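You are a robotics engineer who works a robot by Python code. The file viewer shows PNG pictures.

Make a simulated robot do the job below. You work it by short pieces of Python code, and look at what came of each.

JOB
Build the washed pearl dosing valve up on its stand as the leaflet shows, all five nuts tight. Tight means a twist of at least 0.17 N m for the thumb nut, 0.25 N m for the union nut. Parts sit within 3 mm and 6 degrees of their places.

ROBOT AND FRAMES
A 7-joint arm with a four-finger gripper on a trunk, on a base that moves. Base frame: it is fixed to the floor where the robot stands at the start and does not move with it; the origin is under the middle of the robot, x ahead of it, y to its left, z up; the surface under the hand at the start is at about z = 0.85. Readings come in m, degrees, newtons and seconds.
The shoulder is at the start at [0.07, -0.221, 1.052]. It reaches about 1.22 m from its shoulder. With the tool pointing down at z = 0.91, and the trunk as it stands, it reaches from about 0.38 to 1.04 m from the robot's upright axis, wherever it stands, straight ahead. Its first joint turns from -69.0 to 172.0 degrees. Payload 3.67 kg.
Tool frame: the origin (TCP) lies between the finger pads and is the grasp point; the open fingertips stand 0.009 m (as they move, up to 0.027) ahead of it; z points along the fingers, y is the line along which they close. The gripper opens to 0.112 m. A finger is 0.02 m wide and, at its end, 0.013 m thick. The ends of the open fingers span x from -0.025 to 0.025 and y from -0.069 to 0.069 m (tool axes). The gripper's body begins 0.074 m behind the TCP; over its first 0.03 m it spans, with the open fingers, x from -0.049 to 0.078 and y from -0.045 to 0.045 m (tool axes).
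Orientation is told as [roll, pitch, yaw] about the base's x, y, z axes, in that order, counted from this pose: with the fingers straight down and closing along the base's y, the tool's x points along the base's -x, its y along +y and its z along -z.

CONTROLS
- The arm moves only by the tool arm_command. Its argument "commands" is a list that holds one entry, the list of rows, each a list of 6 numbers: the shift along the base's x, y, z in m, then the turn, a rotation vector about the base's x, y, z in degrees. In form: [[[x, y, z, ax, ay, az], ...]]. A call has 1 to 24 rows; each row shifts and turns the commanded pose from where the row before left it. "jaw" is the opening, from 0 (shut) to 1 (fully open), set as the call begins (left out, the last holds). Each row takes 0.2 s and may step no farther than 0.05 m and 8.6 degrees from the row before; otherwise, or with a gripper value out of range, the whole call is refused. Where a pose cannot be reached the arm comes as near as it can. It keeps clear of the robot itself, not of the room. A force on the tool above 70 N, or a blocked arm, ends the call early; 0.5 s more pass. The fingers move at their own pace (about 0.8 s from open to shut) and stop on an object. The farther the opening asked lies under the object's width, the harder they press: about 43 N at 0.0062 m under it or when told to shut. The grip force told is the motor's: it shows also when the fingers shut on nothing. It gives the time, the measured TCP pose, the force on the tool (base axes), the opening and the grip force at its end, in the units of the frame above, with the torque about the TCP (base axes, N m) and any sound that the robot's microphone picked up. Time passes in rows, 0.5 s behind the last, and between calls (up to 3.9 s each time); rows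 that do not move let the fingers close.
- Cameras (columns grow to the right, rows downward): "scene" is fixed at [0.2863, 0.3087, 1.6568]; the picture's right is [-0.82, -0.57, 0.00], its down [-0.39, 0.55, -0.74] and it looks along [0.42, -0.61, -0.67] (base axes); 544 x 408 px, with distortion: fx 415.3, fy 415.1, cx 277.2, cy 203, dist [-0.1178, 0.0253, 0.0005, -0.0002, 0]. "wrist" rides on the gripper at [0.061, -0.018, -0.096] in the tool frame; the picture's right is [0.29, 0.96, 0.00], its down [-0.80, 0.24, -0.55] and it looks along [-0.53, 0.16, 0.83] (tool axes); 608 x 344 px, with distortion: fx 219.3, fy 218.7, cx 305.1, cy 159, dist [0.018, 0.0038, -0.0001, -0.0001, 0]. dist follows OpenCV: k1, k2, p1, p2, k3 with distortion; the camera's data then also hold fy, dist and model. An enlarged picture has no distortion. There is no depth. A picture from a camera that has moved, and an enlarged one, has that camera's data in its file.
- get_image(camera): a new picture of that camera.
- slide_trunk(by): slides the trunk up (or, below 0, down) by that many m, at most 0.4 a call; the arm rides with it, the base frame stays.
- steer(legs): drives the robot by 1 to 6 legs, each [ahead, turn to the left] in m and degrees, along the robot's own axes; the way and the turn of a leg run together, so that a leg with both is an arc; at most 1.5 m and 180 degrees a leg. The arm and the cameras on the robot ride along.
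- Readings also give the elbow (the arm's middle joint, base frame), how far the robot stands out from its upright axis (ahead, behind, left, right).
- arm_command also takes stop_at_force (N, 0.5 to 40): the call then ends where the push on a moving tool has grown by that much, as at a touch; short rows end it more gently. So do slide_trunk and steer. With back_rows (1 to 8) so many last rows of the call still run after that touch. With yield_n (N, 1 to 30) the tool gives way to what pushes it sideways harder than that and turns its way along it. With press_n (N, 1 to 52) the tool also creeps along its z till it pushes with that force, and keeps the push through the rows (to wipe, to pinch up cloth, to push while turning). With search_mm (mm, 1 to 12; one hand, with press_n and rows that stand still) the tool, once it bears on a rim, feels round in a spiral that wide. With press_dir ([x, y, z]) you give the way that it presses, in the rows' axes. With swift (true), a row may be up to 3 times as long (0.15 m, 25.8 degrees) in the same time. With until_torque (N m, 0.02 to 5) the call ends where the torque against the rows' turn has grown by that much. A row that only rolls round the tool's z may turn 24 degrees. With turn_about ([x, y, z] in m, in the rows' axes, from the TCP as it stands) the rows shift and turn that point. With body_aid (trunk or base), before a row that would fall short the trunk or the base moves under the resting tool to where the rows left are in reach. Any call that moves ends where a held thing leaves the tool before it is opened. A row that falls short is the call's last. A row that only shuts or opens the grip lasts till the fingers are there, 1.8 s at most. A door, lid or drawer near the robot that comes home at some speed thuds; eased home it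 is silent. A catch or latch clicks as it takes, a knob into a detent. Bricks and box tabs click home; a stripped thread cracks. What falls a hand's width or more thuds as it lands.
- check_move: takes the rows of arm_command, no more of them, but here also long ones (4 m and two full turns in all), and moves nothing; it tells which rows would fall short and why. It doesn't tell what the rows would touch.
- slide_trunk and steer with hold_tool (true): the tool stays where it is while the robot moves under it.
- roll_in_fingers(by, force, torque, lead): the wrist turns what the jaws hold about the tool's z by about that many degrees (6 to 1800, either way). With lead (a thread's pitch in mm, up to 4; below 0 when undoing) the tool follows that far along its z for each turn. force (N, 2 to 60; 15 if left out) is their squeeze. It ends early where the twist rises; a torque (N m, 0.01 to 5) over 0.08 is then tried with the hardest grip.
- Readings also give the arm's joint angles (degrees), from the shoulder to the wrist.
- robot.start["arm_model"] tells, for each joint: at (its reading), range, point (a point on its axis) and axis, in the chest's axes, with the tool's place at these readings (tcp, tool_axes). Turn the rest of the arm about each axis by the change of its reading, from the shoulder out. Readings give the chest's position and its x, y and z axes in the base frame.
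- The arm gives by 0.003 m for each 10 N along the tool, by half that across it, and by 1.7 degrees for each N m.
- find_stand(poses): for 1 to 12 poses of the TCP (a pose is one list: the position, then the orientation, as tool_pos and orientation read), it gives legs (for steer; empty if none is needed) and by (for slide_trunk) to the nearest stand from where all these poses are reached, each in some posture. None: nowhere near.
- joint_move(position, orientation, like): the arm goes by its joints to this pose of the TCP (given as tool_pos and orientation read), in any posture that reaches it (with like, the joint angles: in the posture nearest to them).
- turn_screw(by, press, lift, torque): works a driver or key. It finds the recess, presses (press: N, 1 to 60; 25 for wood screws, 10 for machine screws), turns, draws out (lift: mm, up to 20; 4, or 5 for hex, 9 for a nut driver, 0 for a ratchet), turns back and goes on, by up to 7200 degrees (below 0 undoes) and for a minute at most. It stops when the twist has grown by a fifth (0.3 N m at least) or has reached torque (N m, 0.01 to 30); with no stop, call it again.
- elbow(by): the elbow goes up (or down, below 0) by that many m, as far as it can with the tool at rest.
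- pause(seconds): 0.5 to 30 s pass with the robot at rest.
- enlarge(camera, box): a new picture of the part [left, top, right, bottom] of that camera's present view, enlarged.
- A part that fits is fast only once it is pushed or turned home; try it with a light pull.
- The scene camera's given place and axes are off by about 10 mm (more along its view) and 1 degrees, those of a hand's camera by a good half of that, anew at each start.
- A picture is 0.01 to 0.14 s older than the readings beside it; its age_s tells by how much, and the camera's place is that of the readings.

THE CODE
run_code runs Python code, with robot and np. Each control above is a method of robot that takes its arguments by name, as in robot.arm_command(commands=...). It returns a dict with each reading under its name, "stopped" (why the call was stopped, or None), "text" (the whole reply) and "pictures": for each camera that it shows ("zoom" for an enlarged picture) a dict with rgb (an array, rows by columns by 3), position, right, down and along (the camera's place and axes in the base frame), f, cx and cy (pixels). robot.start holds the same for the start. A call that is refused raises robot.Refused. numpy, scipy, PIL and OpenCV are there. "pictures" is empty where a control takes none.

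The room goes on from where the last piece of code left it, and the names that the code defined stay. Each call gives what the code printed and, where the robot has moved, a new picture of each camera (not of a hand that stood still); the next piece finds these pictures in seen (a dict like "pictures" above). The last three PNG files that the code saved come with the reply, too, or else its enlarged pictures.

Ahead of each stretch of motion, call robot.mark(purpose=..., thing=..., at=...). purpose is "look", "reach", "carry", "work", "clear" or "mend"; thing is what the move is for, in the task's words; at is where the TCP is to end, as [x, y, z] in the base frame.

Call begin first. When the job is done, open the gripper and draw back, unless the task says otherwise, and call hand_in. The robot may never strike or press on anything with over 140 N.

Request:
begin()

```text
The code runs in /workdir/runs/start0.
t: 0.0
tool_pos: [0.4432, -0.5351, 1.2013]
orientation: [0.1, 0.1, 0.0]
ft_force: [-0.1, -0.7, 0.3]
torque: [-0.03, 0.0, 0.0]
opening: 0.1124
gripper_force: 0.0
joint angles: [169.6, -11.0, -52.4, 113.1, 15.9, -69.9, -57.3]
elbow: [0.1828, -0.1504, 1.5554]
trunk travel left (down, up): [-0.5, 0.34]
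robot x, y, heading: [-0.0009, -0.0, -0.4]
stands out: [0.506, 0.28, 0.3, 0.613]
chest position: [0.0001, 0.0001, 1.052]
chest axes: [[1.0, 0.0, -0.0001], [0.0, 1.0, 0.0004], [0.0001, -0.0004, 1.0]]
at 0 s; pictures: scene, wrist
```

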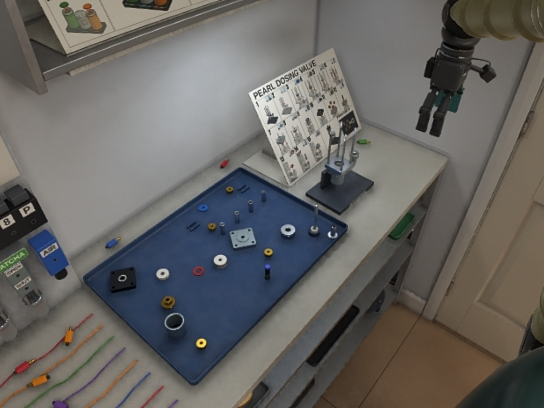

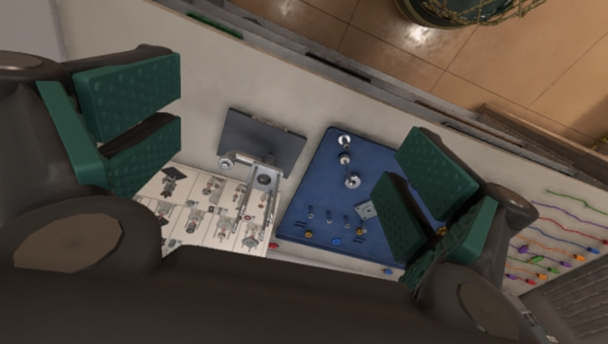

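```python
from PIL import Image
print(robot.start.keys())
print(robot.start['arm_model'])
r=robot.enlarge(camera='scene', box=[240,40,380,190])
print(r['text'])
z=r['pictures']['zoom']; print({k:(v if k!='rgb' else v.shape) for k,v in z.items()})
for c in ['scene','wrist']:
    print({k:(v if k!='rgb' else v.shape) for k,v in robot.start['pictures'][c].items()})
```

```text
dict_keys(['stopped', 'text', 't', 'tool_pos', 'orientation', 'ft_force', 'torque', 'opening', 'gripper_force', 'joint angles', 'elbow', 'trunk travel left (down, up)', 'robot x, y, heading', 'stands out', 'chest position', 'chest axes', 'pictures', 'arm_model'])
{'at': [169.6, -11.0, -52.36, 113.15, 15.92, -69.86, -57.26], 'range': [[-66.0, 170.0], [-23.0, 147.0], [-147.0, 147.0], [2.0, 144.0], [-164.0, 164.0], [-115.0, 115.0], [-172.0, 172.0]], 'point': [[0.0699, -0.1358, 0.0001], [0.0699, -0.2211, 0.0002], [0.0975, -0.1913, 0.1508], [0.185, -0.1501, 0.5036], [0.278, -0.2762, 0.4838], [0.4437, -0.534, 0.3715], [0.4437, -0.534, 0.3165]], 'axis': [[0.0, -1.0, 0.0004], [0.9836, -0.0001, -0.1805], [0.1772, 0.1911, 0.9654], [0.7578, 0.5994, -0.2577], [0.5078, -0.7898, -0.344], [-0.8411, -0.5408, 0.0001], [0.0001, -0.0004, -1.0]], 'slides': [False, False, False, False, False, False, False], 'tcp': [0.4437, -0.5341, 0.15], 'tool_axes': [[-1.0, 0.0, -0.0001], [0.0, 1.0, -0.0004], [0.0001, -0.0004, -1.0]]}
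2.65 times; it has an f, cx and cy of its own
{'position': array([0.2863, 0.3087, 1.6568]), 'right': array([-0.8192, -0.5735,  0.    ]), 'down': array([-0.3864,  0.552 , -0.7389]), 'along': array([ 0.4238, -0.6054, -0.6738]), 'f': 1101.4, 'cx': 182.1, 'cy': 444.0, 'age_s': 0.037, 'rgb': (410, 544, 3)}
{'position': array([0.2863, 0.3087, 1.6568]), 'right': array([-0.8192, -0.5735,  0.    ]), 'down': array([-0.3864,  0.552 , -0.7389]), 'along': array([ 0.4238, -0.6054, -0.6738]), 'f': 415.3, 'cx': 277.2, 'cy': 203.0, 'fy': 415.1, 'dist': array([-0.1178,  0.0253,  0.0005, -0.0002,  0.    ]), 'model': 'radial', 'age_s': 0.037, 'rgb': (408, 544, 3)}
{'position': array([ 0.3835, -0.5534,  1.2978]), 'right': array([-0.2895,  0.9572, -0.0014]), 'down': array([0.7959, 0.2415, 0.5552]), 'along': array([ 0.5319,  0.1596, -0.8317]), 'f': 219.3, 'cx': 305.1, 'cy': 159.0, 'fy': 218.7, 'dist': array([ 0.018 ,  0.0038, -0.0001, -0.0001,  0.    ]), 'model': 'radial', 'age_s': 0.037, 'rgb': (344, 608, 3)}
at 0 s; pictures: 002_zoom.png
```

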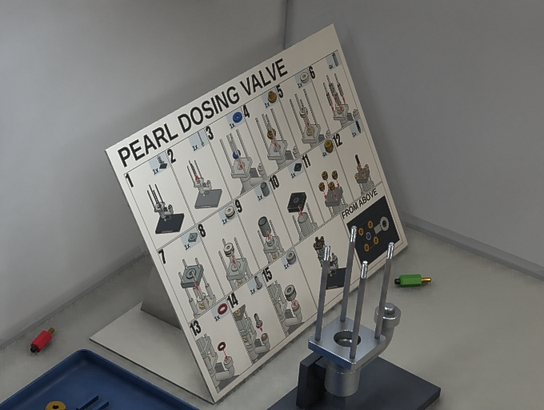

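```python
import cv2
def zoom(cam, box, name=None, up=1):
    r=robot.enlarge(camera=cam, box=box)
    z=r['pictures']['zoom']
    if name:
        im=Image.fromarray(z['rgb'])
        if up!=1: im=im.resize((int(im.width*up),int(im.height*up)),Image.LANCZOS)
        im.save(name)
    return z
za=zoom('scene',[250,70,322,124],'a.png',2)
zb=zoom('scene',[295,50,367,104],'b.png',2)
zc=zoom('scene',[262,110,334,164],'c.png',2)
print(za['f'])
```

```text
3060.4
at 0 s; pictures: a.png, b.png, c.png
```

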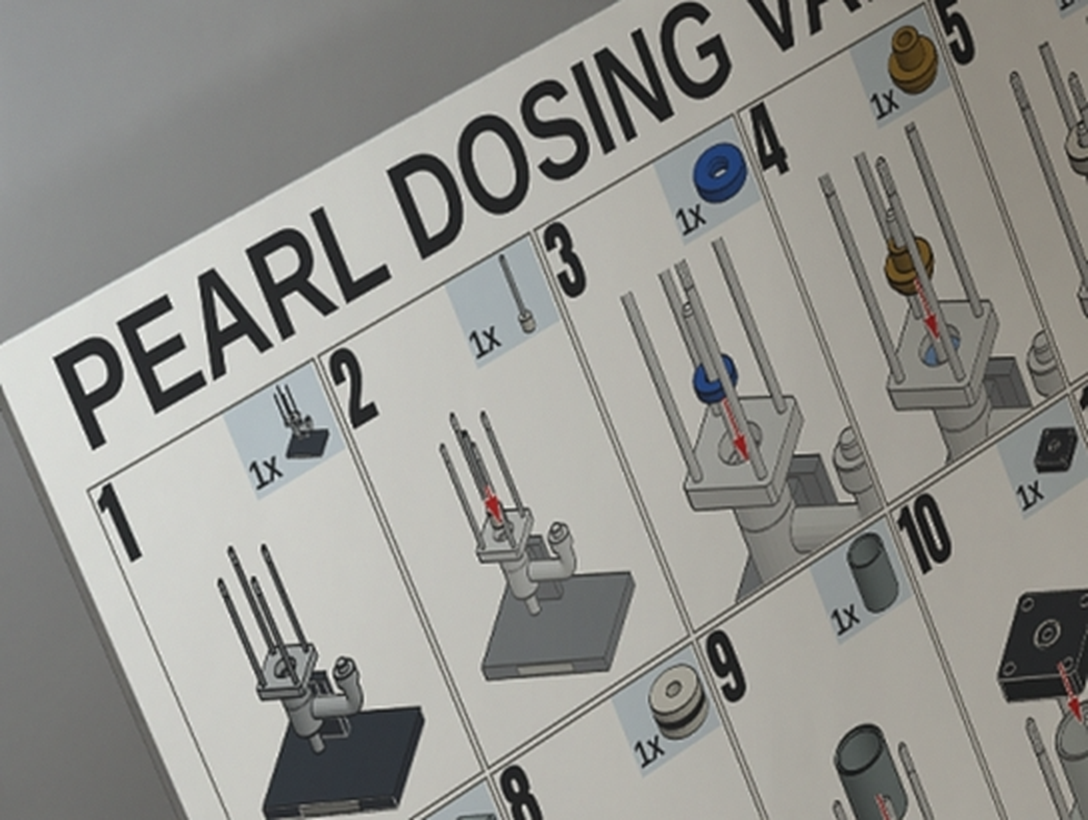

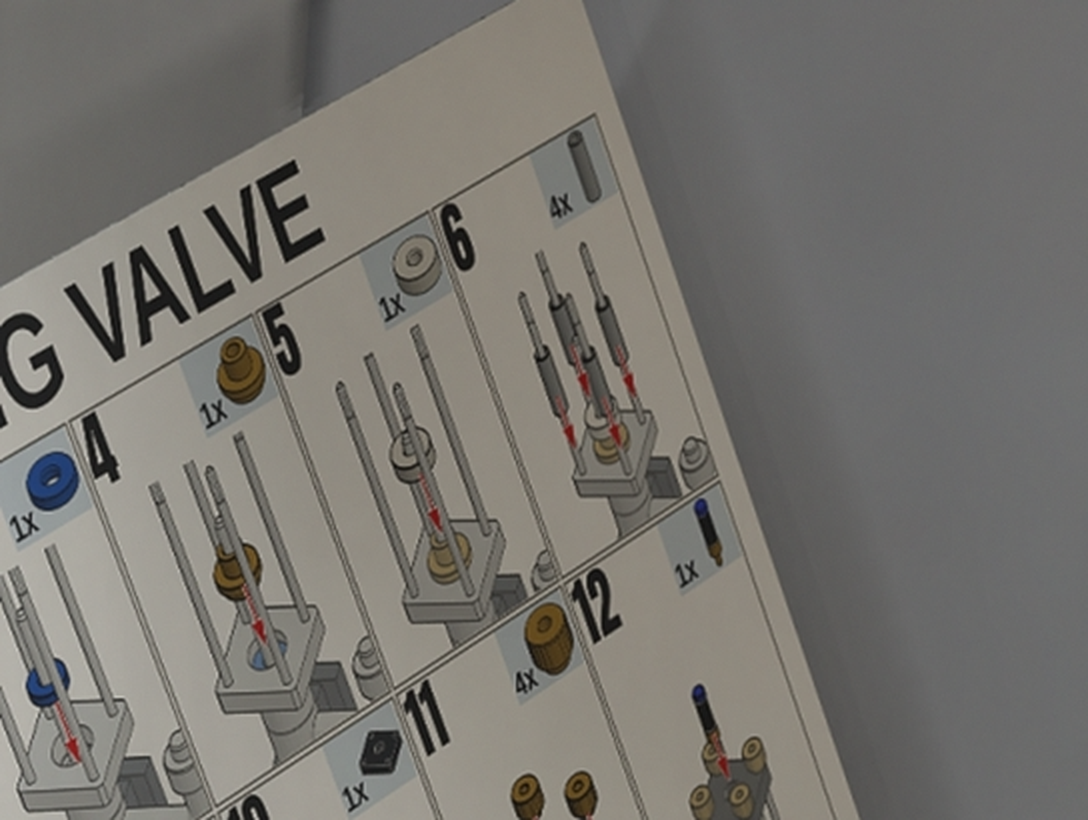

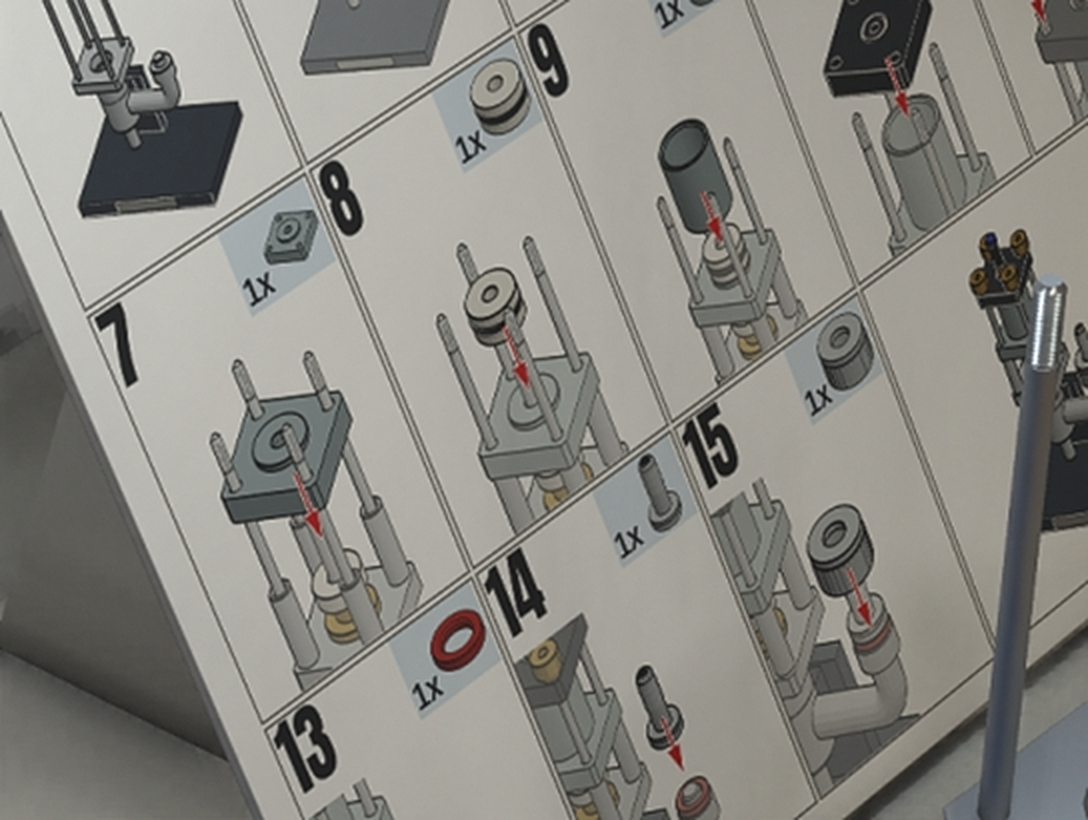

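```python
za=zoom('scene',[302,85,374,139],'a.png',2)
zb=zoom('scene',[268,140,340,194],'b.png',2)
zc=zoom('scene',[290,125,390,215],'c.png',2)
```

```text
at 0 s; pictures: a.png, b.png, c.png
```

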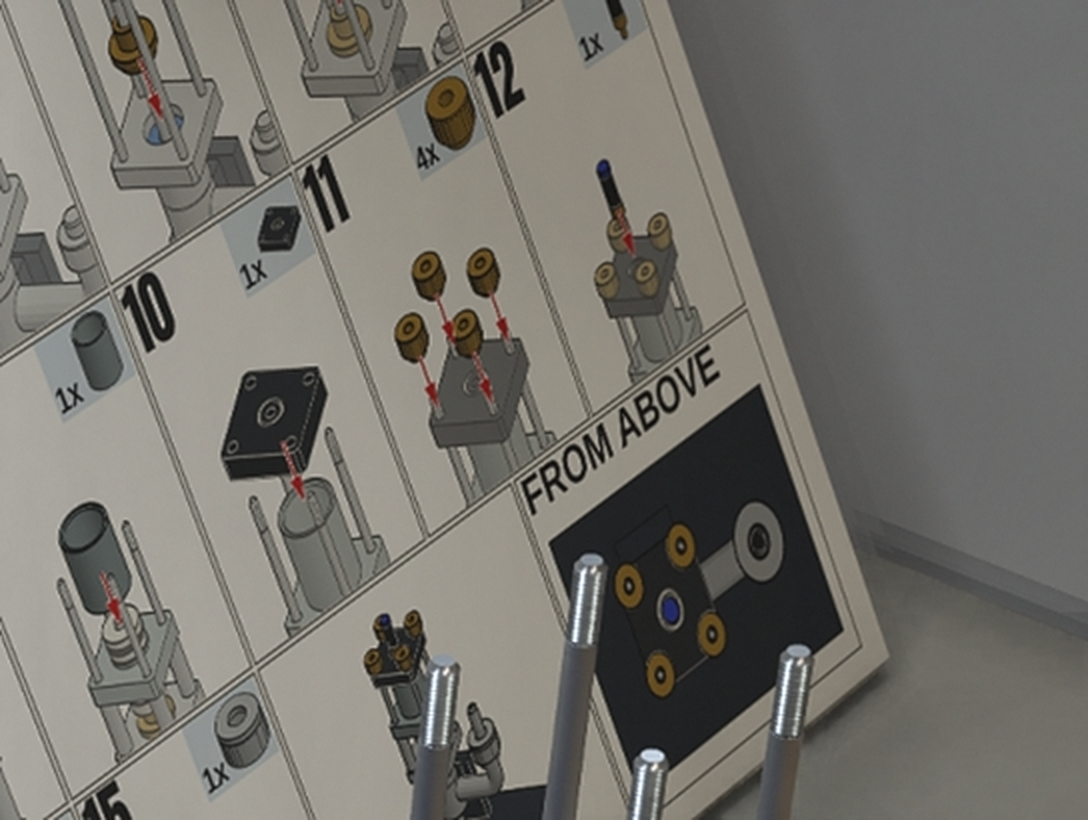

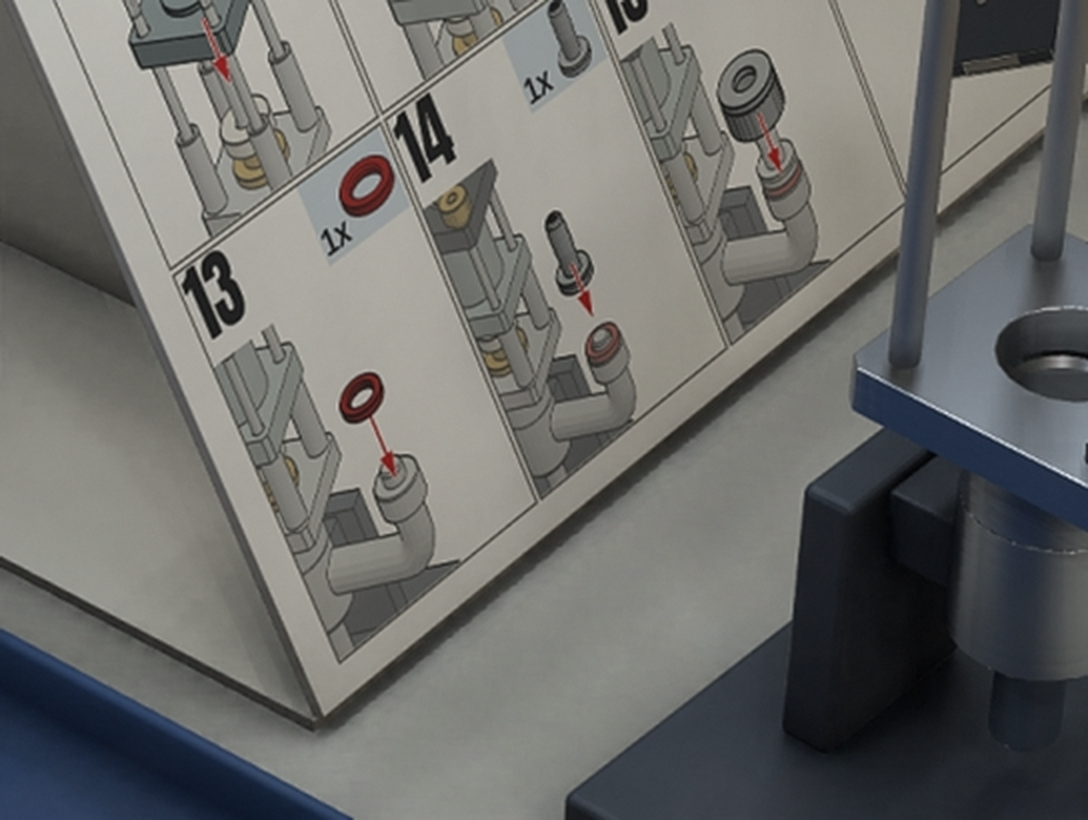

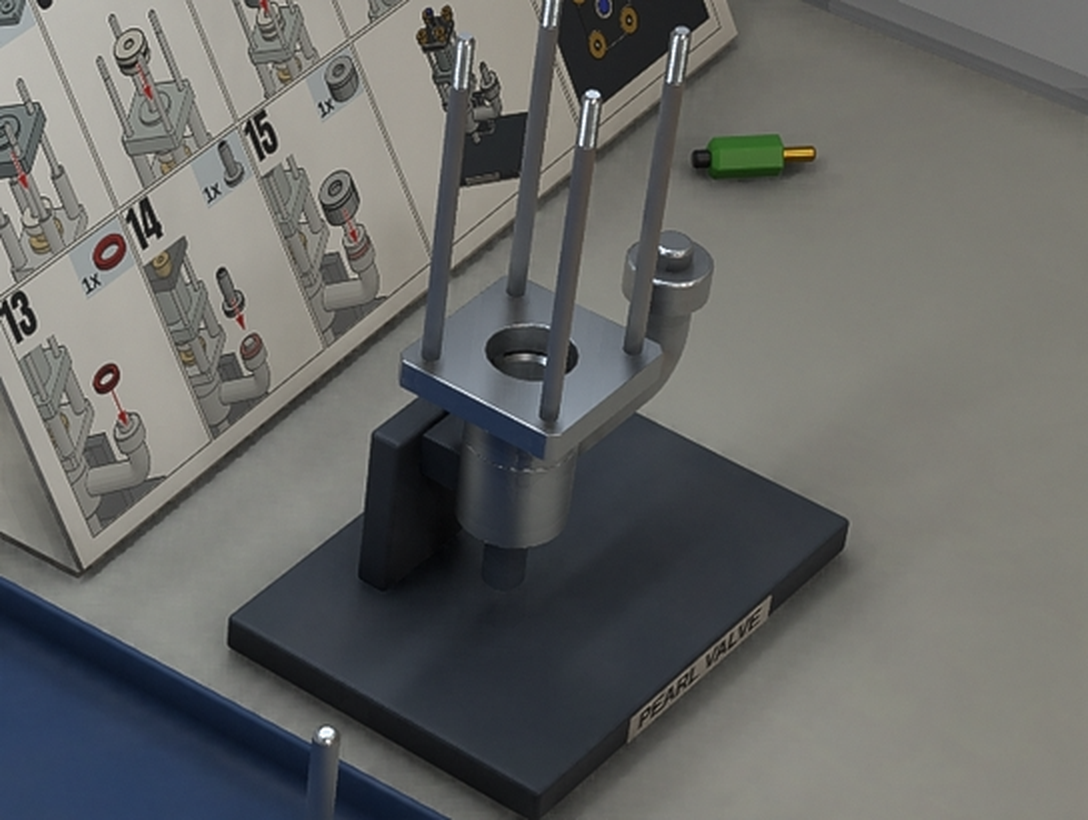

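```python
za=zoom('scene',[180,165,280,240],'a.png',2)
zb=zoom('scene',[250,185,355,290],'b.png',2)
zc=zoom('scene',[90,240,250,360],'c.png',2)
```

```text
at 0 s; pictures: a.png, b.png, c.png
```

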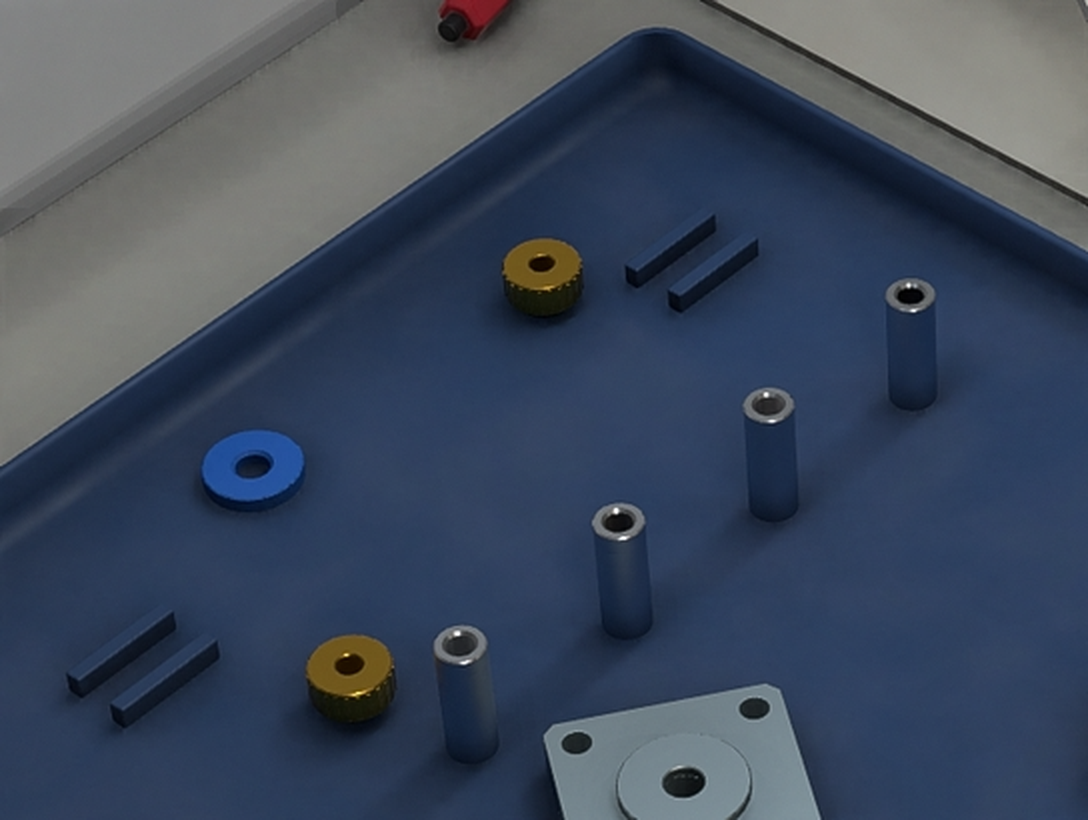

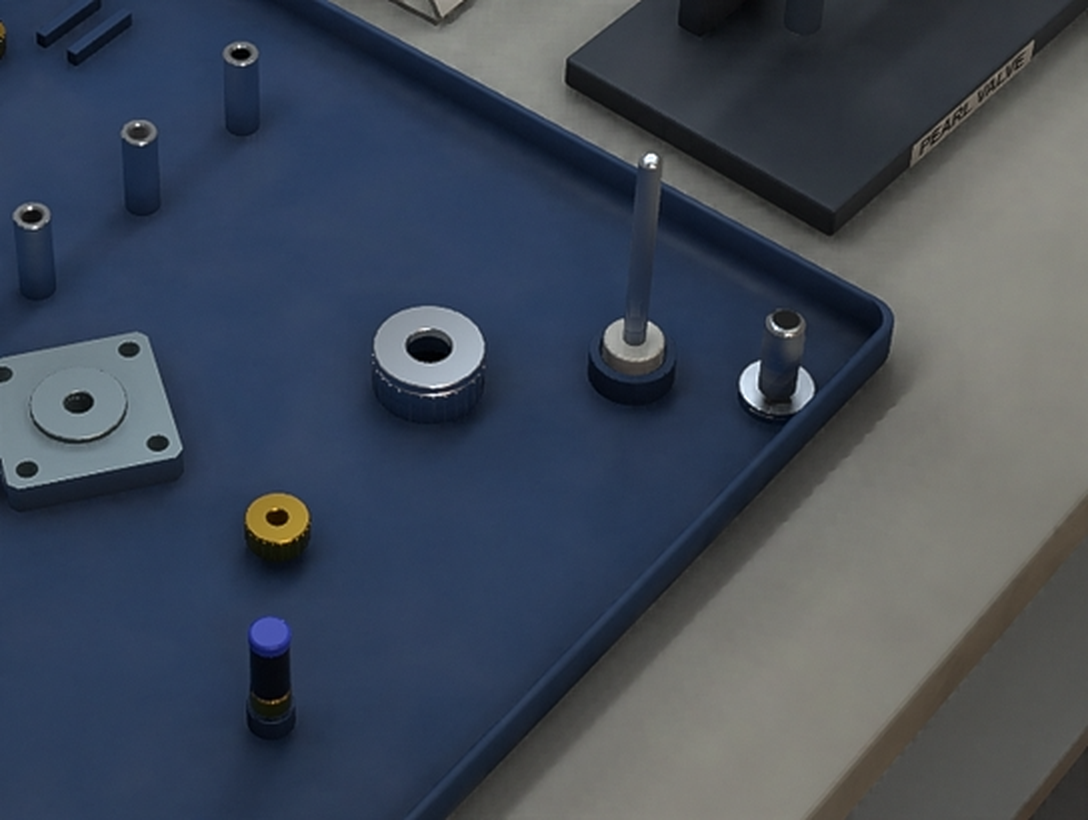

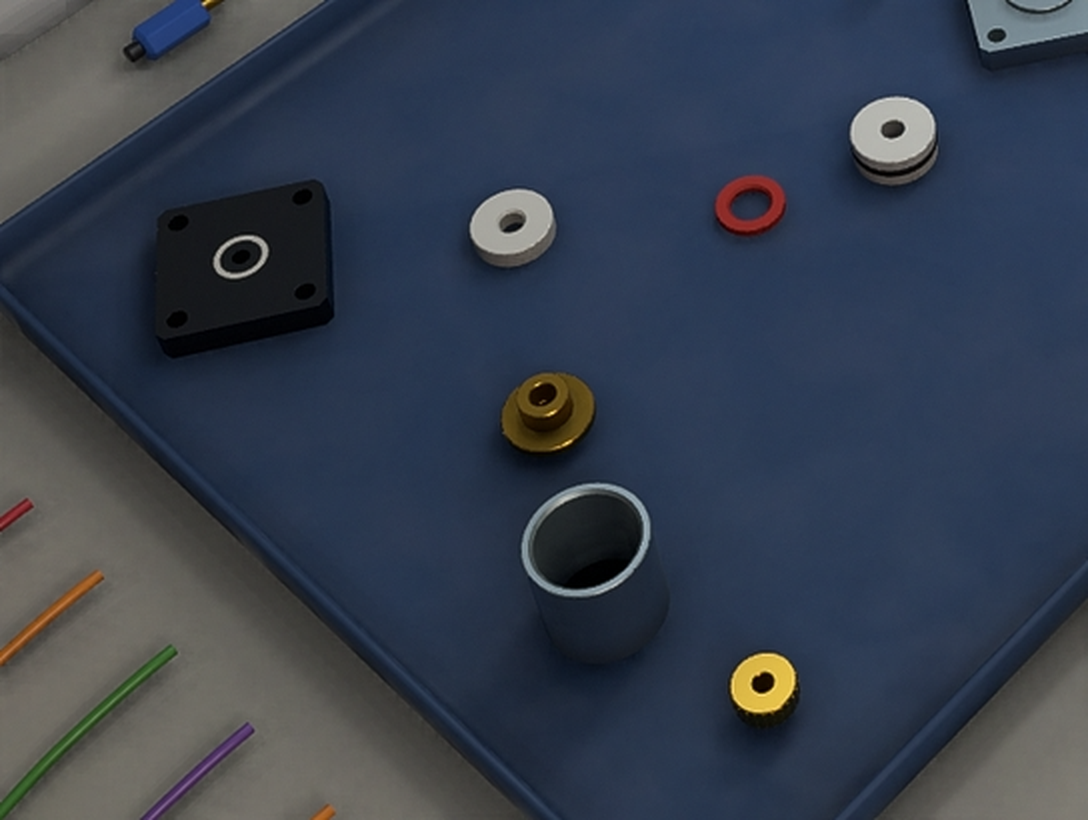

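```python
from scipy.spatial.transform import Rotation as Rot
from scipy.optimize import least_squares
np.set_printoptions(precision=4,suppress=True,linewidth=150)
def Rm(c): return np.array([c['right'],c['down'],c['along']],float)
def proj(c,P):
    P=np.atleast_2d(P); q=(P-c['position'])@Rm(c).T
    x=q[:,0]/q[:,2]; y=q[:,1]/q[:,2]
    if 'dist' in c:
        k1,k2,p1,p2,k3=c['dist']; r2=x*x+y*y; d=1+k1*r2+k2*r2**2+k3*r2**3
        x,y=x*d+2*p1*x*y+p2*(r2+2*x*x), y*d+p1*(r2+2*y*y)+2*p2*x*y
    return np.c_[c['f']*x+c['cx'], c.get('fy',c['f'])*y+c['cy']]
def ray(c,uv):
    u,v=uv
    if 'dist' in c:
        K=np.array([[c['f'],0,c['cx']],[0,c['fy'],c['cy']],[0,0,1]])
        x,y=cv2.undistortPoints(np.array([[[u,v]]],float),K,np.array(c['dist']))[0,0]
    else: x=(u-c['cx'])/c['f']; y=(v-c['cy'])/c['f']
    d=np.array([x,y,1])@Rm(c); return d/np.linalg.norm(d)
def onz(c,uv,z):
    d=ray(c,uv); return c['position']+d*(z-c['position'][2])/d[2]
S0=robot.start['pictures']['scene']; W0=robot.start['pictures']['wrist']
# mosaic in undistorted scene plane
def mosaic(cam,box,tile=(88,66),F=6):
    base=S0
    x0,y0,x1,y1=box
    zs=[]
    for y in range(y0,y1,tile[1]-12):
        for x in range(x0,x1,tile[0]-12):
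            zs.append(zoom(cam,[x,y,min(x+tile[0],544),min(y+tile[1],408)]))
    f=base['f']*F
    K=np.array([[base['f'],0,base['cx']],[0,base['fy'],base['cy']],[0,0,1]])
    pts=cv2.undistortPoints(np.array([[[x0,y0]],[[x1,y1]],[[x0,y1]],[[x1,y0]]],float),K,base['dist'])[:,0]
    lo=pts.min(0); hi=pts.max(0)
    Wd,H=int((hi[0]-lo[0])*f),int((hi[1]-lo[1])*f)
    cx,cy=-lo[0]*f,-lo[1]*f
    acc=np.zeros((H,Wd,3)); wt=np.zeros((H,Wd,1))
    for z in zs:
        s=f/z['f']; M=np.array([[s,0,cx-s*z['cx']],[0,s,cy-s*z['cy']]])
        im=cv2.warpAffine(z['rgb'].astype(np.float32),M,(Wd,H),flags=cv2.INTER_CUBIC)
        m=np.zeros(z['rgb'].shape[:2],np.float32); m[4:-4,4:-4]=1
        m=cv2.warpAffine(m,M,(Wd,H))[...,None]
        acc+=im*m; wt+=m
    out=np.clip(acc/np.maximum(wt,1e-6),0,255).astype(np.uint8)
    z=zs[0]
    return dict(rgb=out,position=z['position'],right=z['right'],down=z['down'],along=z['along'],f=f,cx=cx,cy=cy)
L=mosaic('scene',[240,40,380,195])
Image.fromarray(L['rgb']).save('a.png'); print(L['rgb'].shape)
```

```text
(956, 860, 3)
at 0 s; pictures: a.png
```

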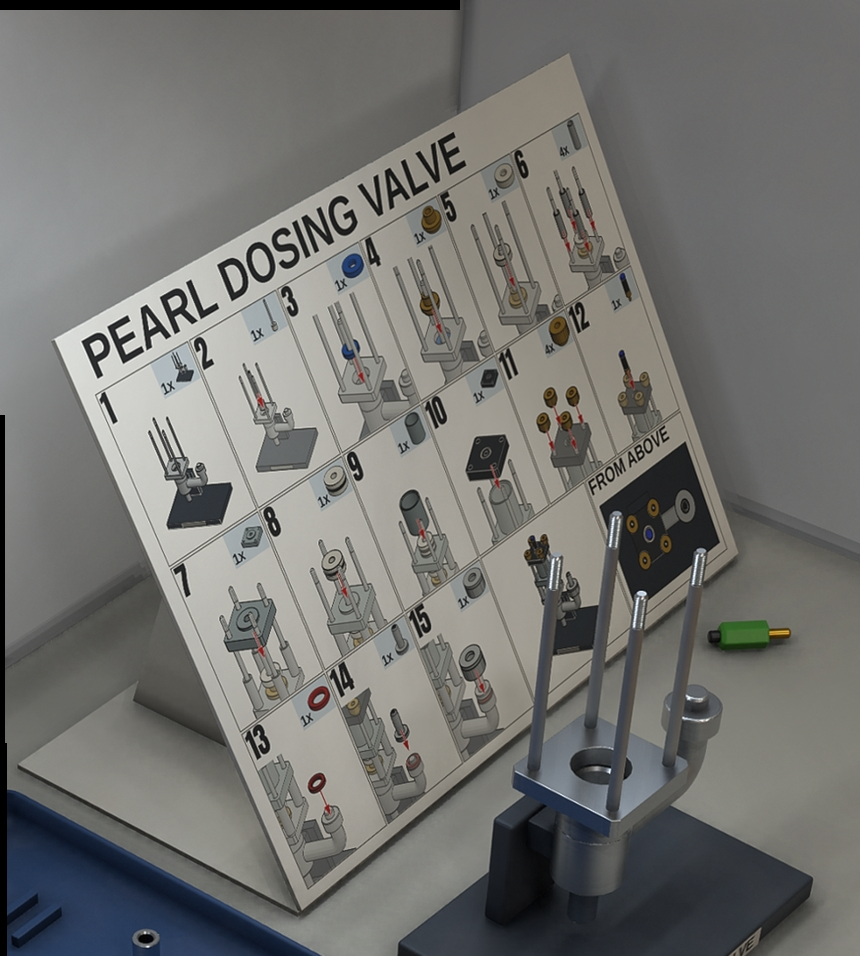

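```python
src=np.float32([[54,340],[569,54],[738,553],[301,911]])
Wd,H=2400,1950
Hm=cv2.getPerspectiveTransform(src,np.float32([[0,0],[Wd,0],[Wd,H],[0,H]]))
LL=cv2.warpPerspective(L['rgb'],Hm,(Wd,H),flags=cv2.INTER_CUBIC)
LL=np.clip(LL.astype(float)*1.35,0,255).astype(np.uint8)
Image.fromarray(LL[230:1380,40:1220]).save('a.png')
Image.fromarray(LL[230:1380,1180:2380]).save('b.png')
Image.fromarray(LL[1330:1950,40:2380]).save('c.png')
```

```text
at 0 s; pictures: a.png, b.png
```

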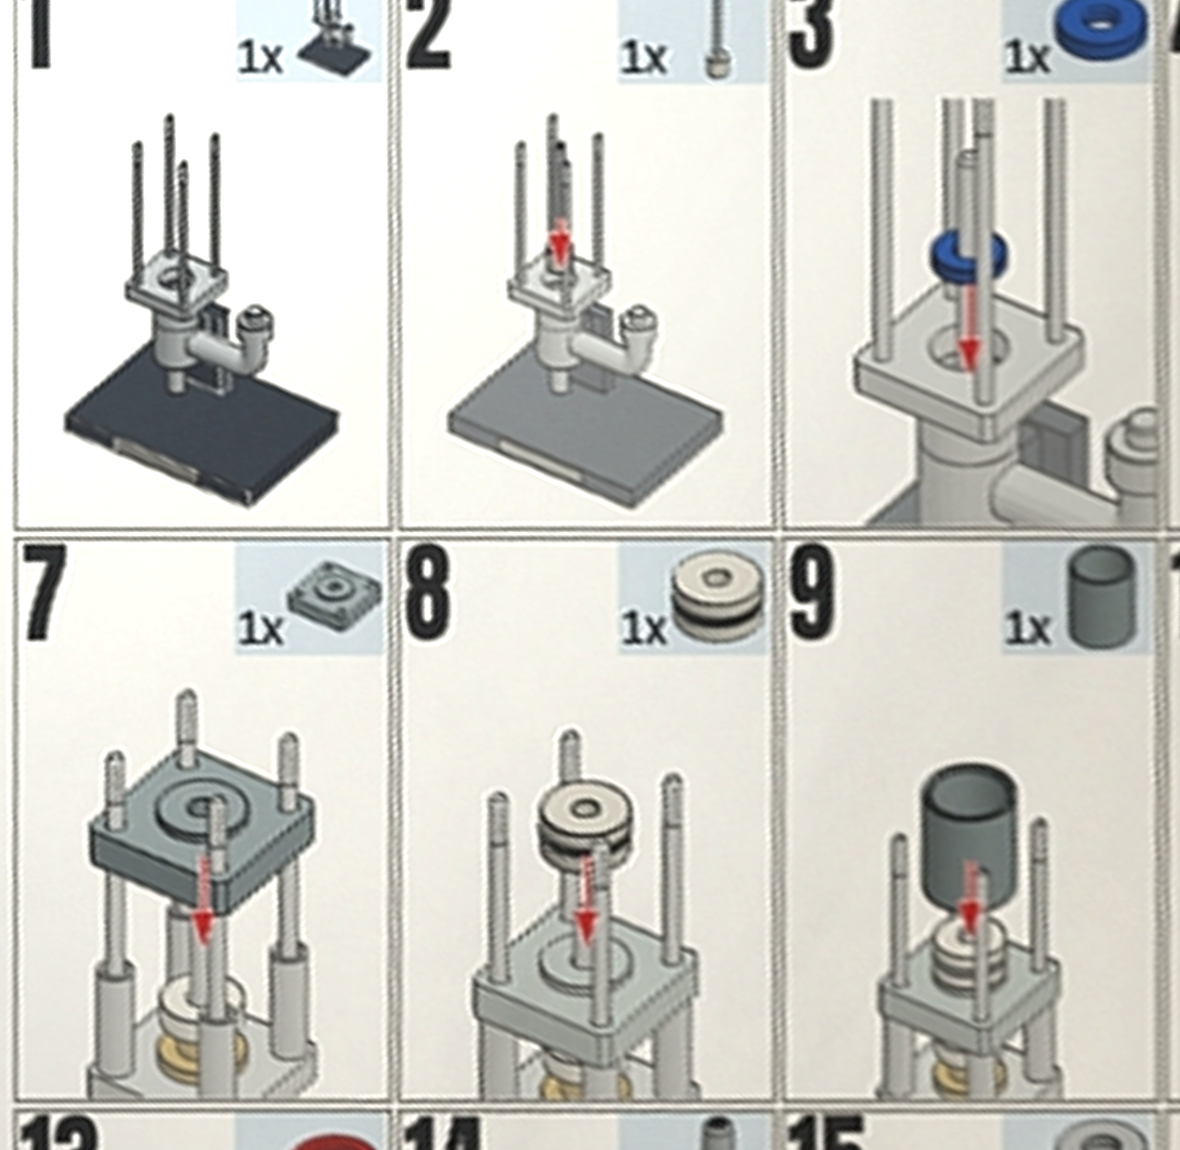

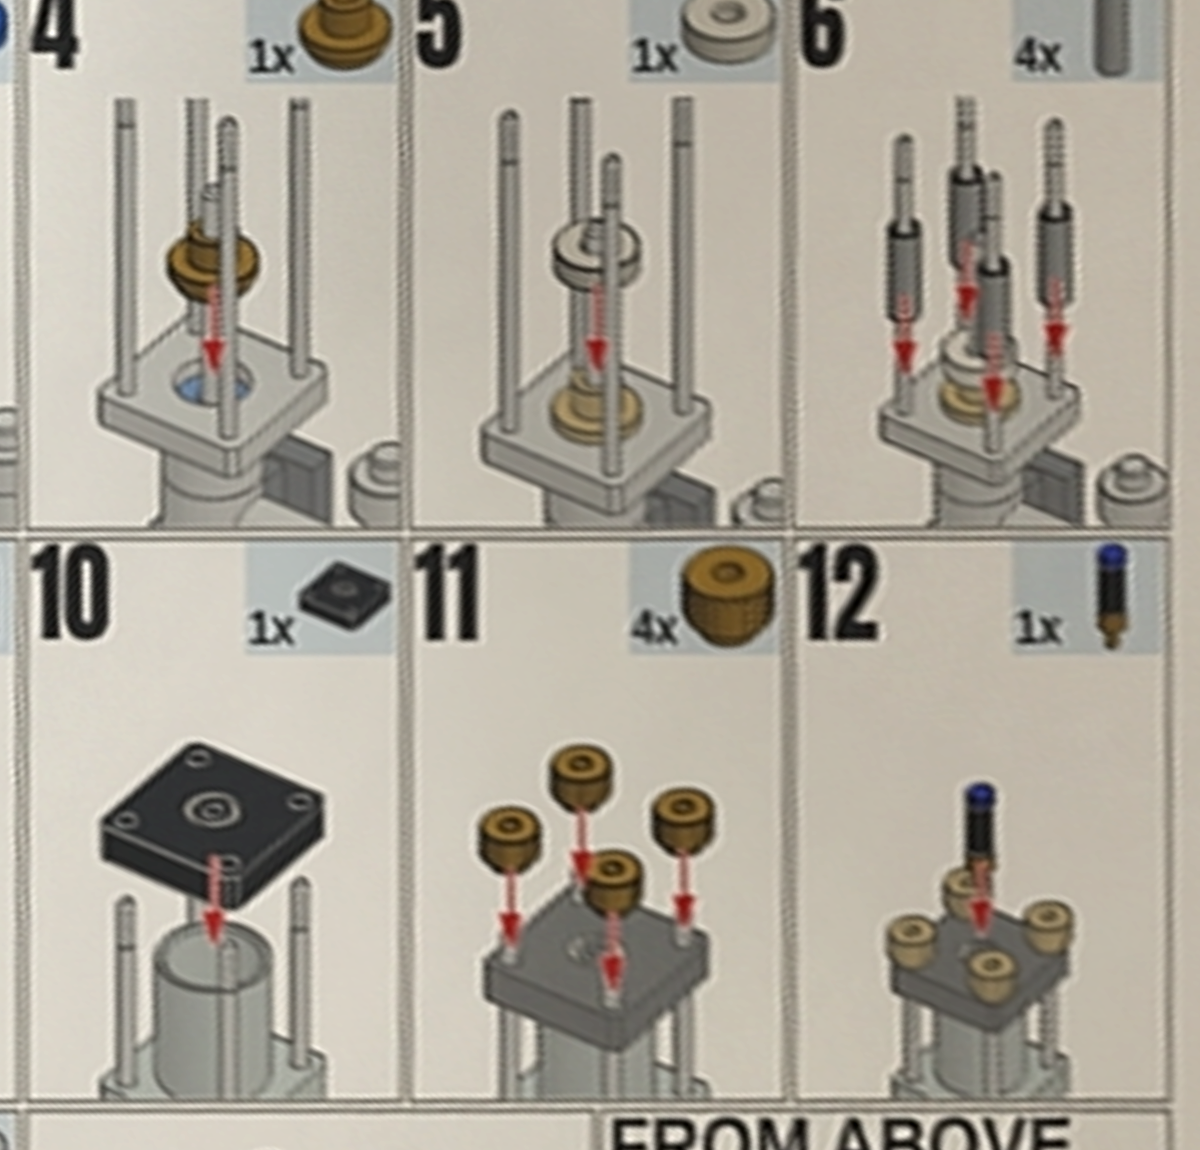

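```python
Image.fromarray(LL[1300:1950,40:2380]).resize((1560,433),Image.LANCZOS).save('c.png')
wa=zoom('wrist',[205,100,315,260],'a.png',2)
wb=zoom('wrist',[280,115,400,260],'b.png',2)
print(wa['rgb'].shape, wa['f'])
```

```text
(346, 608, 3) 473.8
at 0 s; pictures: c.png, a.png, b.png
```

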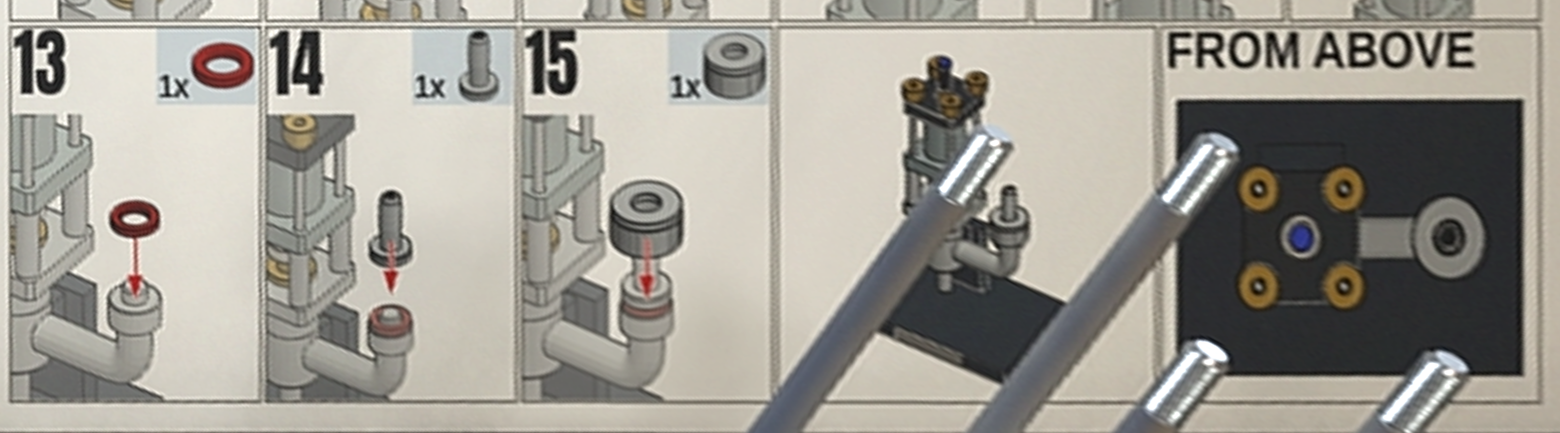

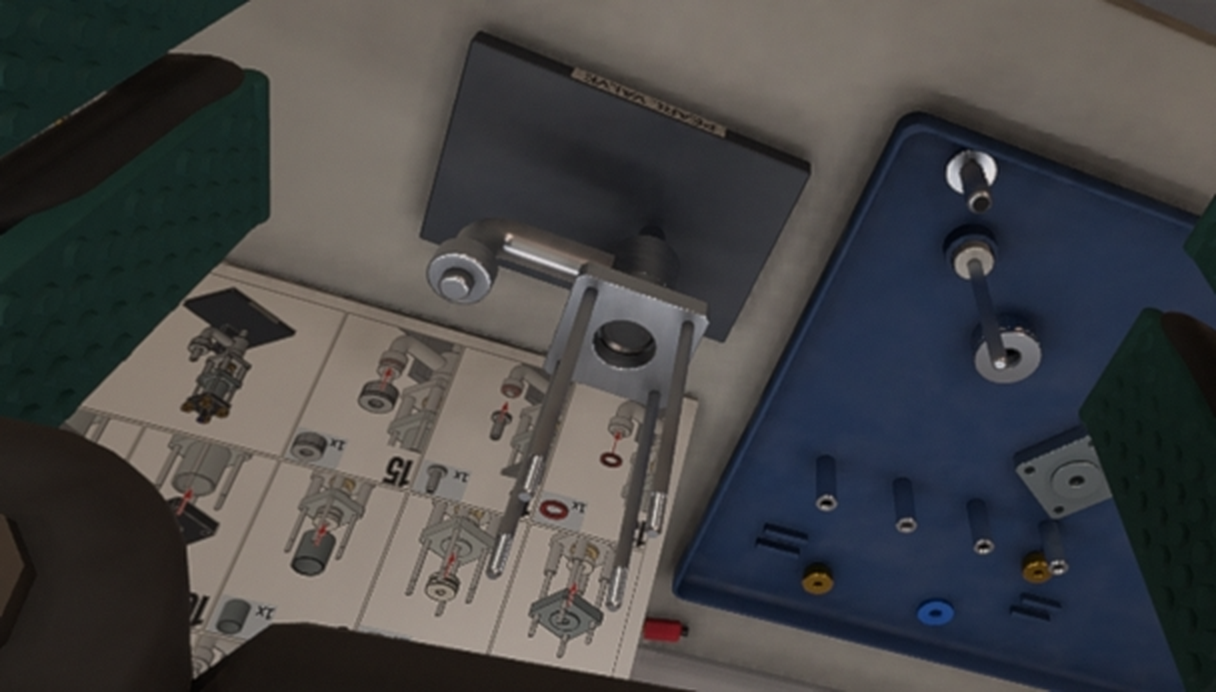

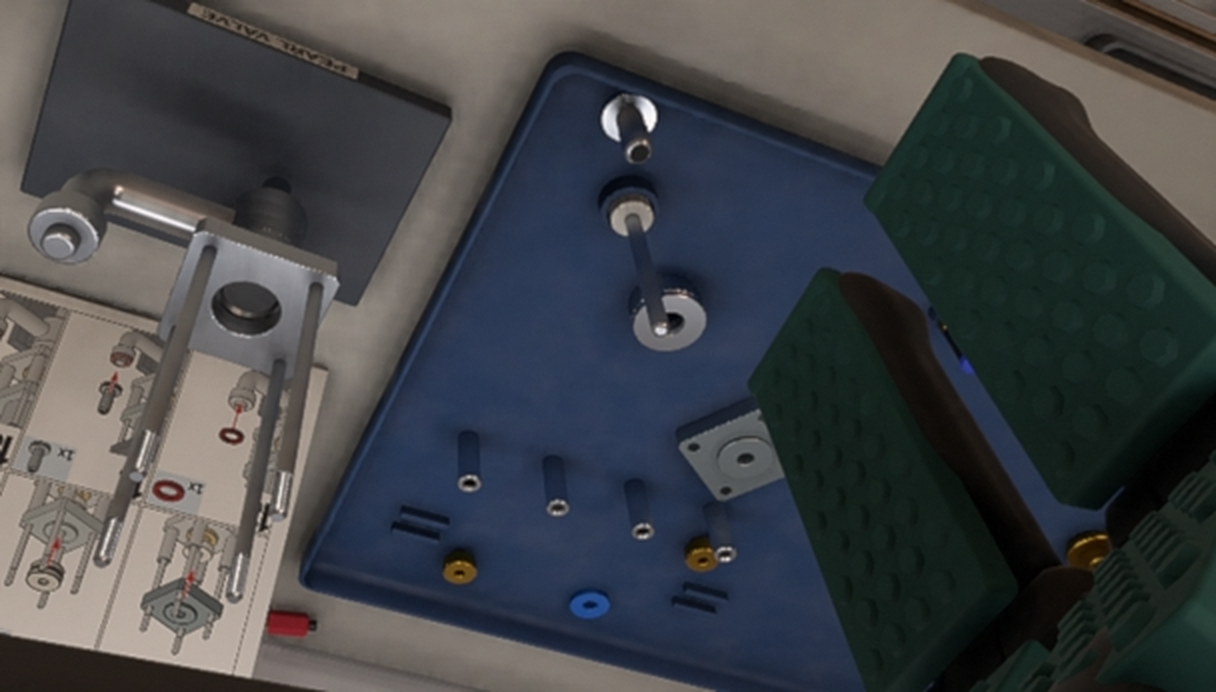

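```python
za=zoom('scene',[400,70,490,140],'a.png',2)
zb=zoom('scene',[395,10,520,140],'b.png',2)
Image.fromarray(W0['rgb']).resize((1216,688),Image.LANCZOS).save('c.png')
```

```text
at 0 s; pictures: a.png, b.png, c.png
```

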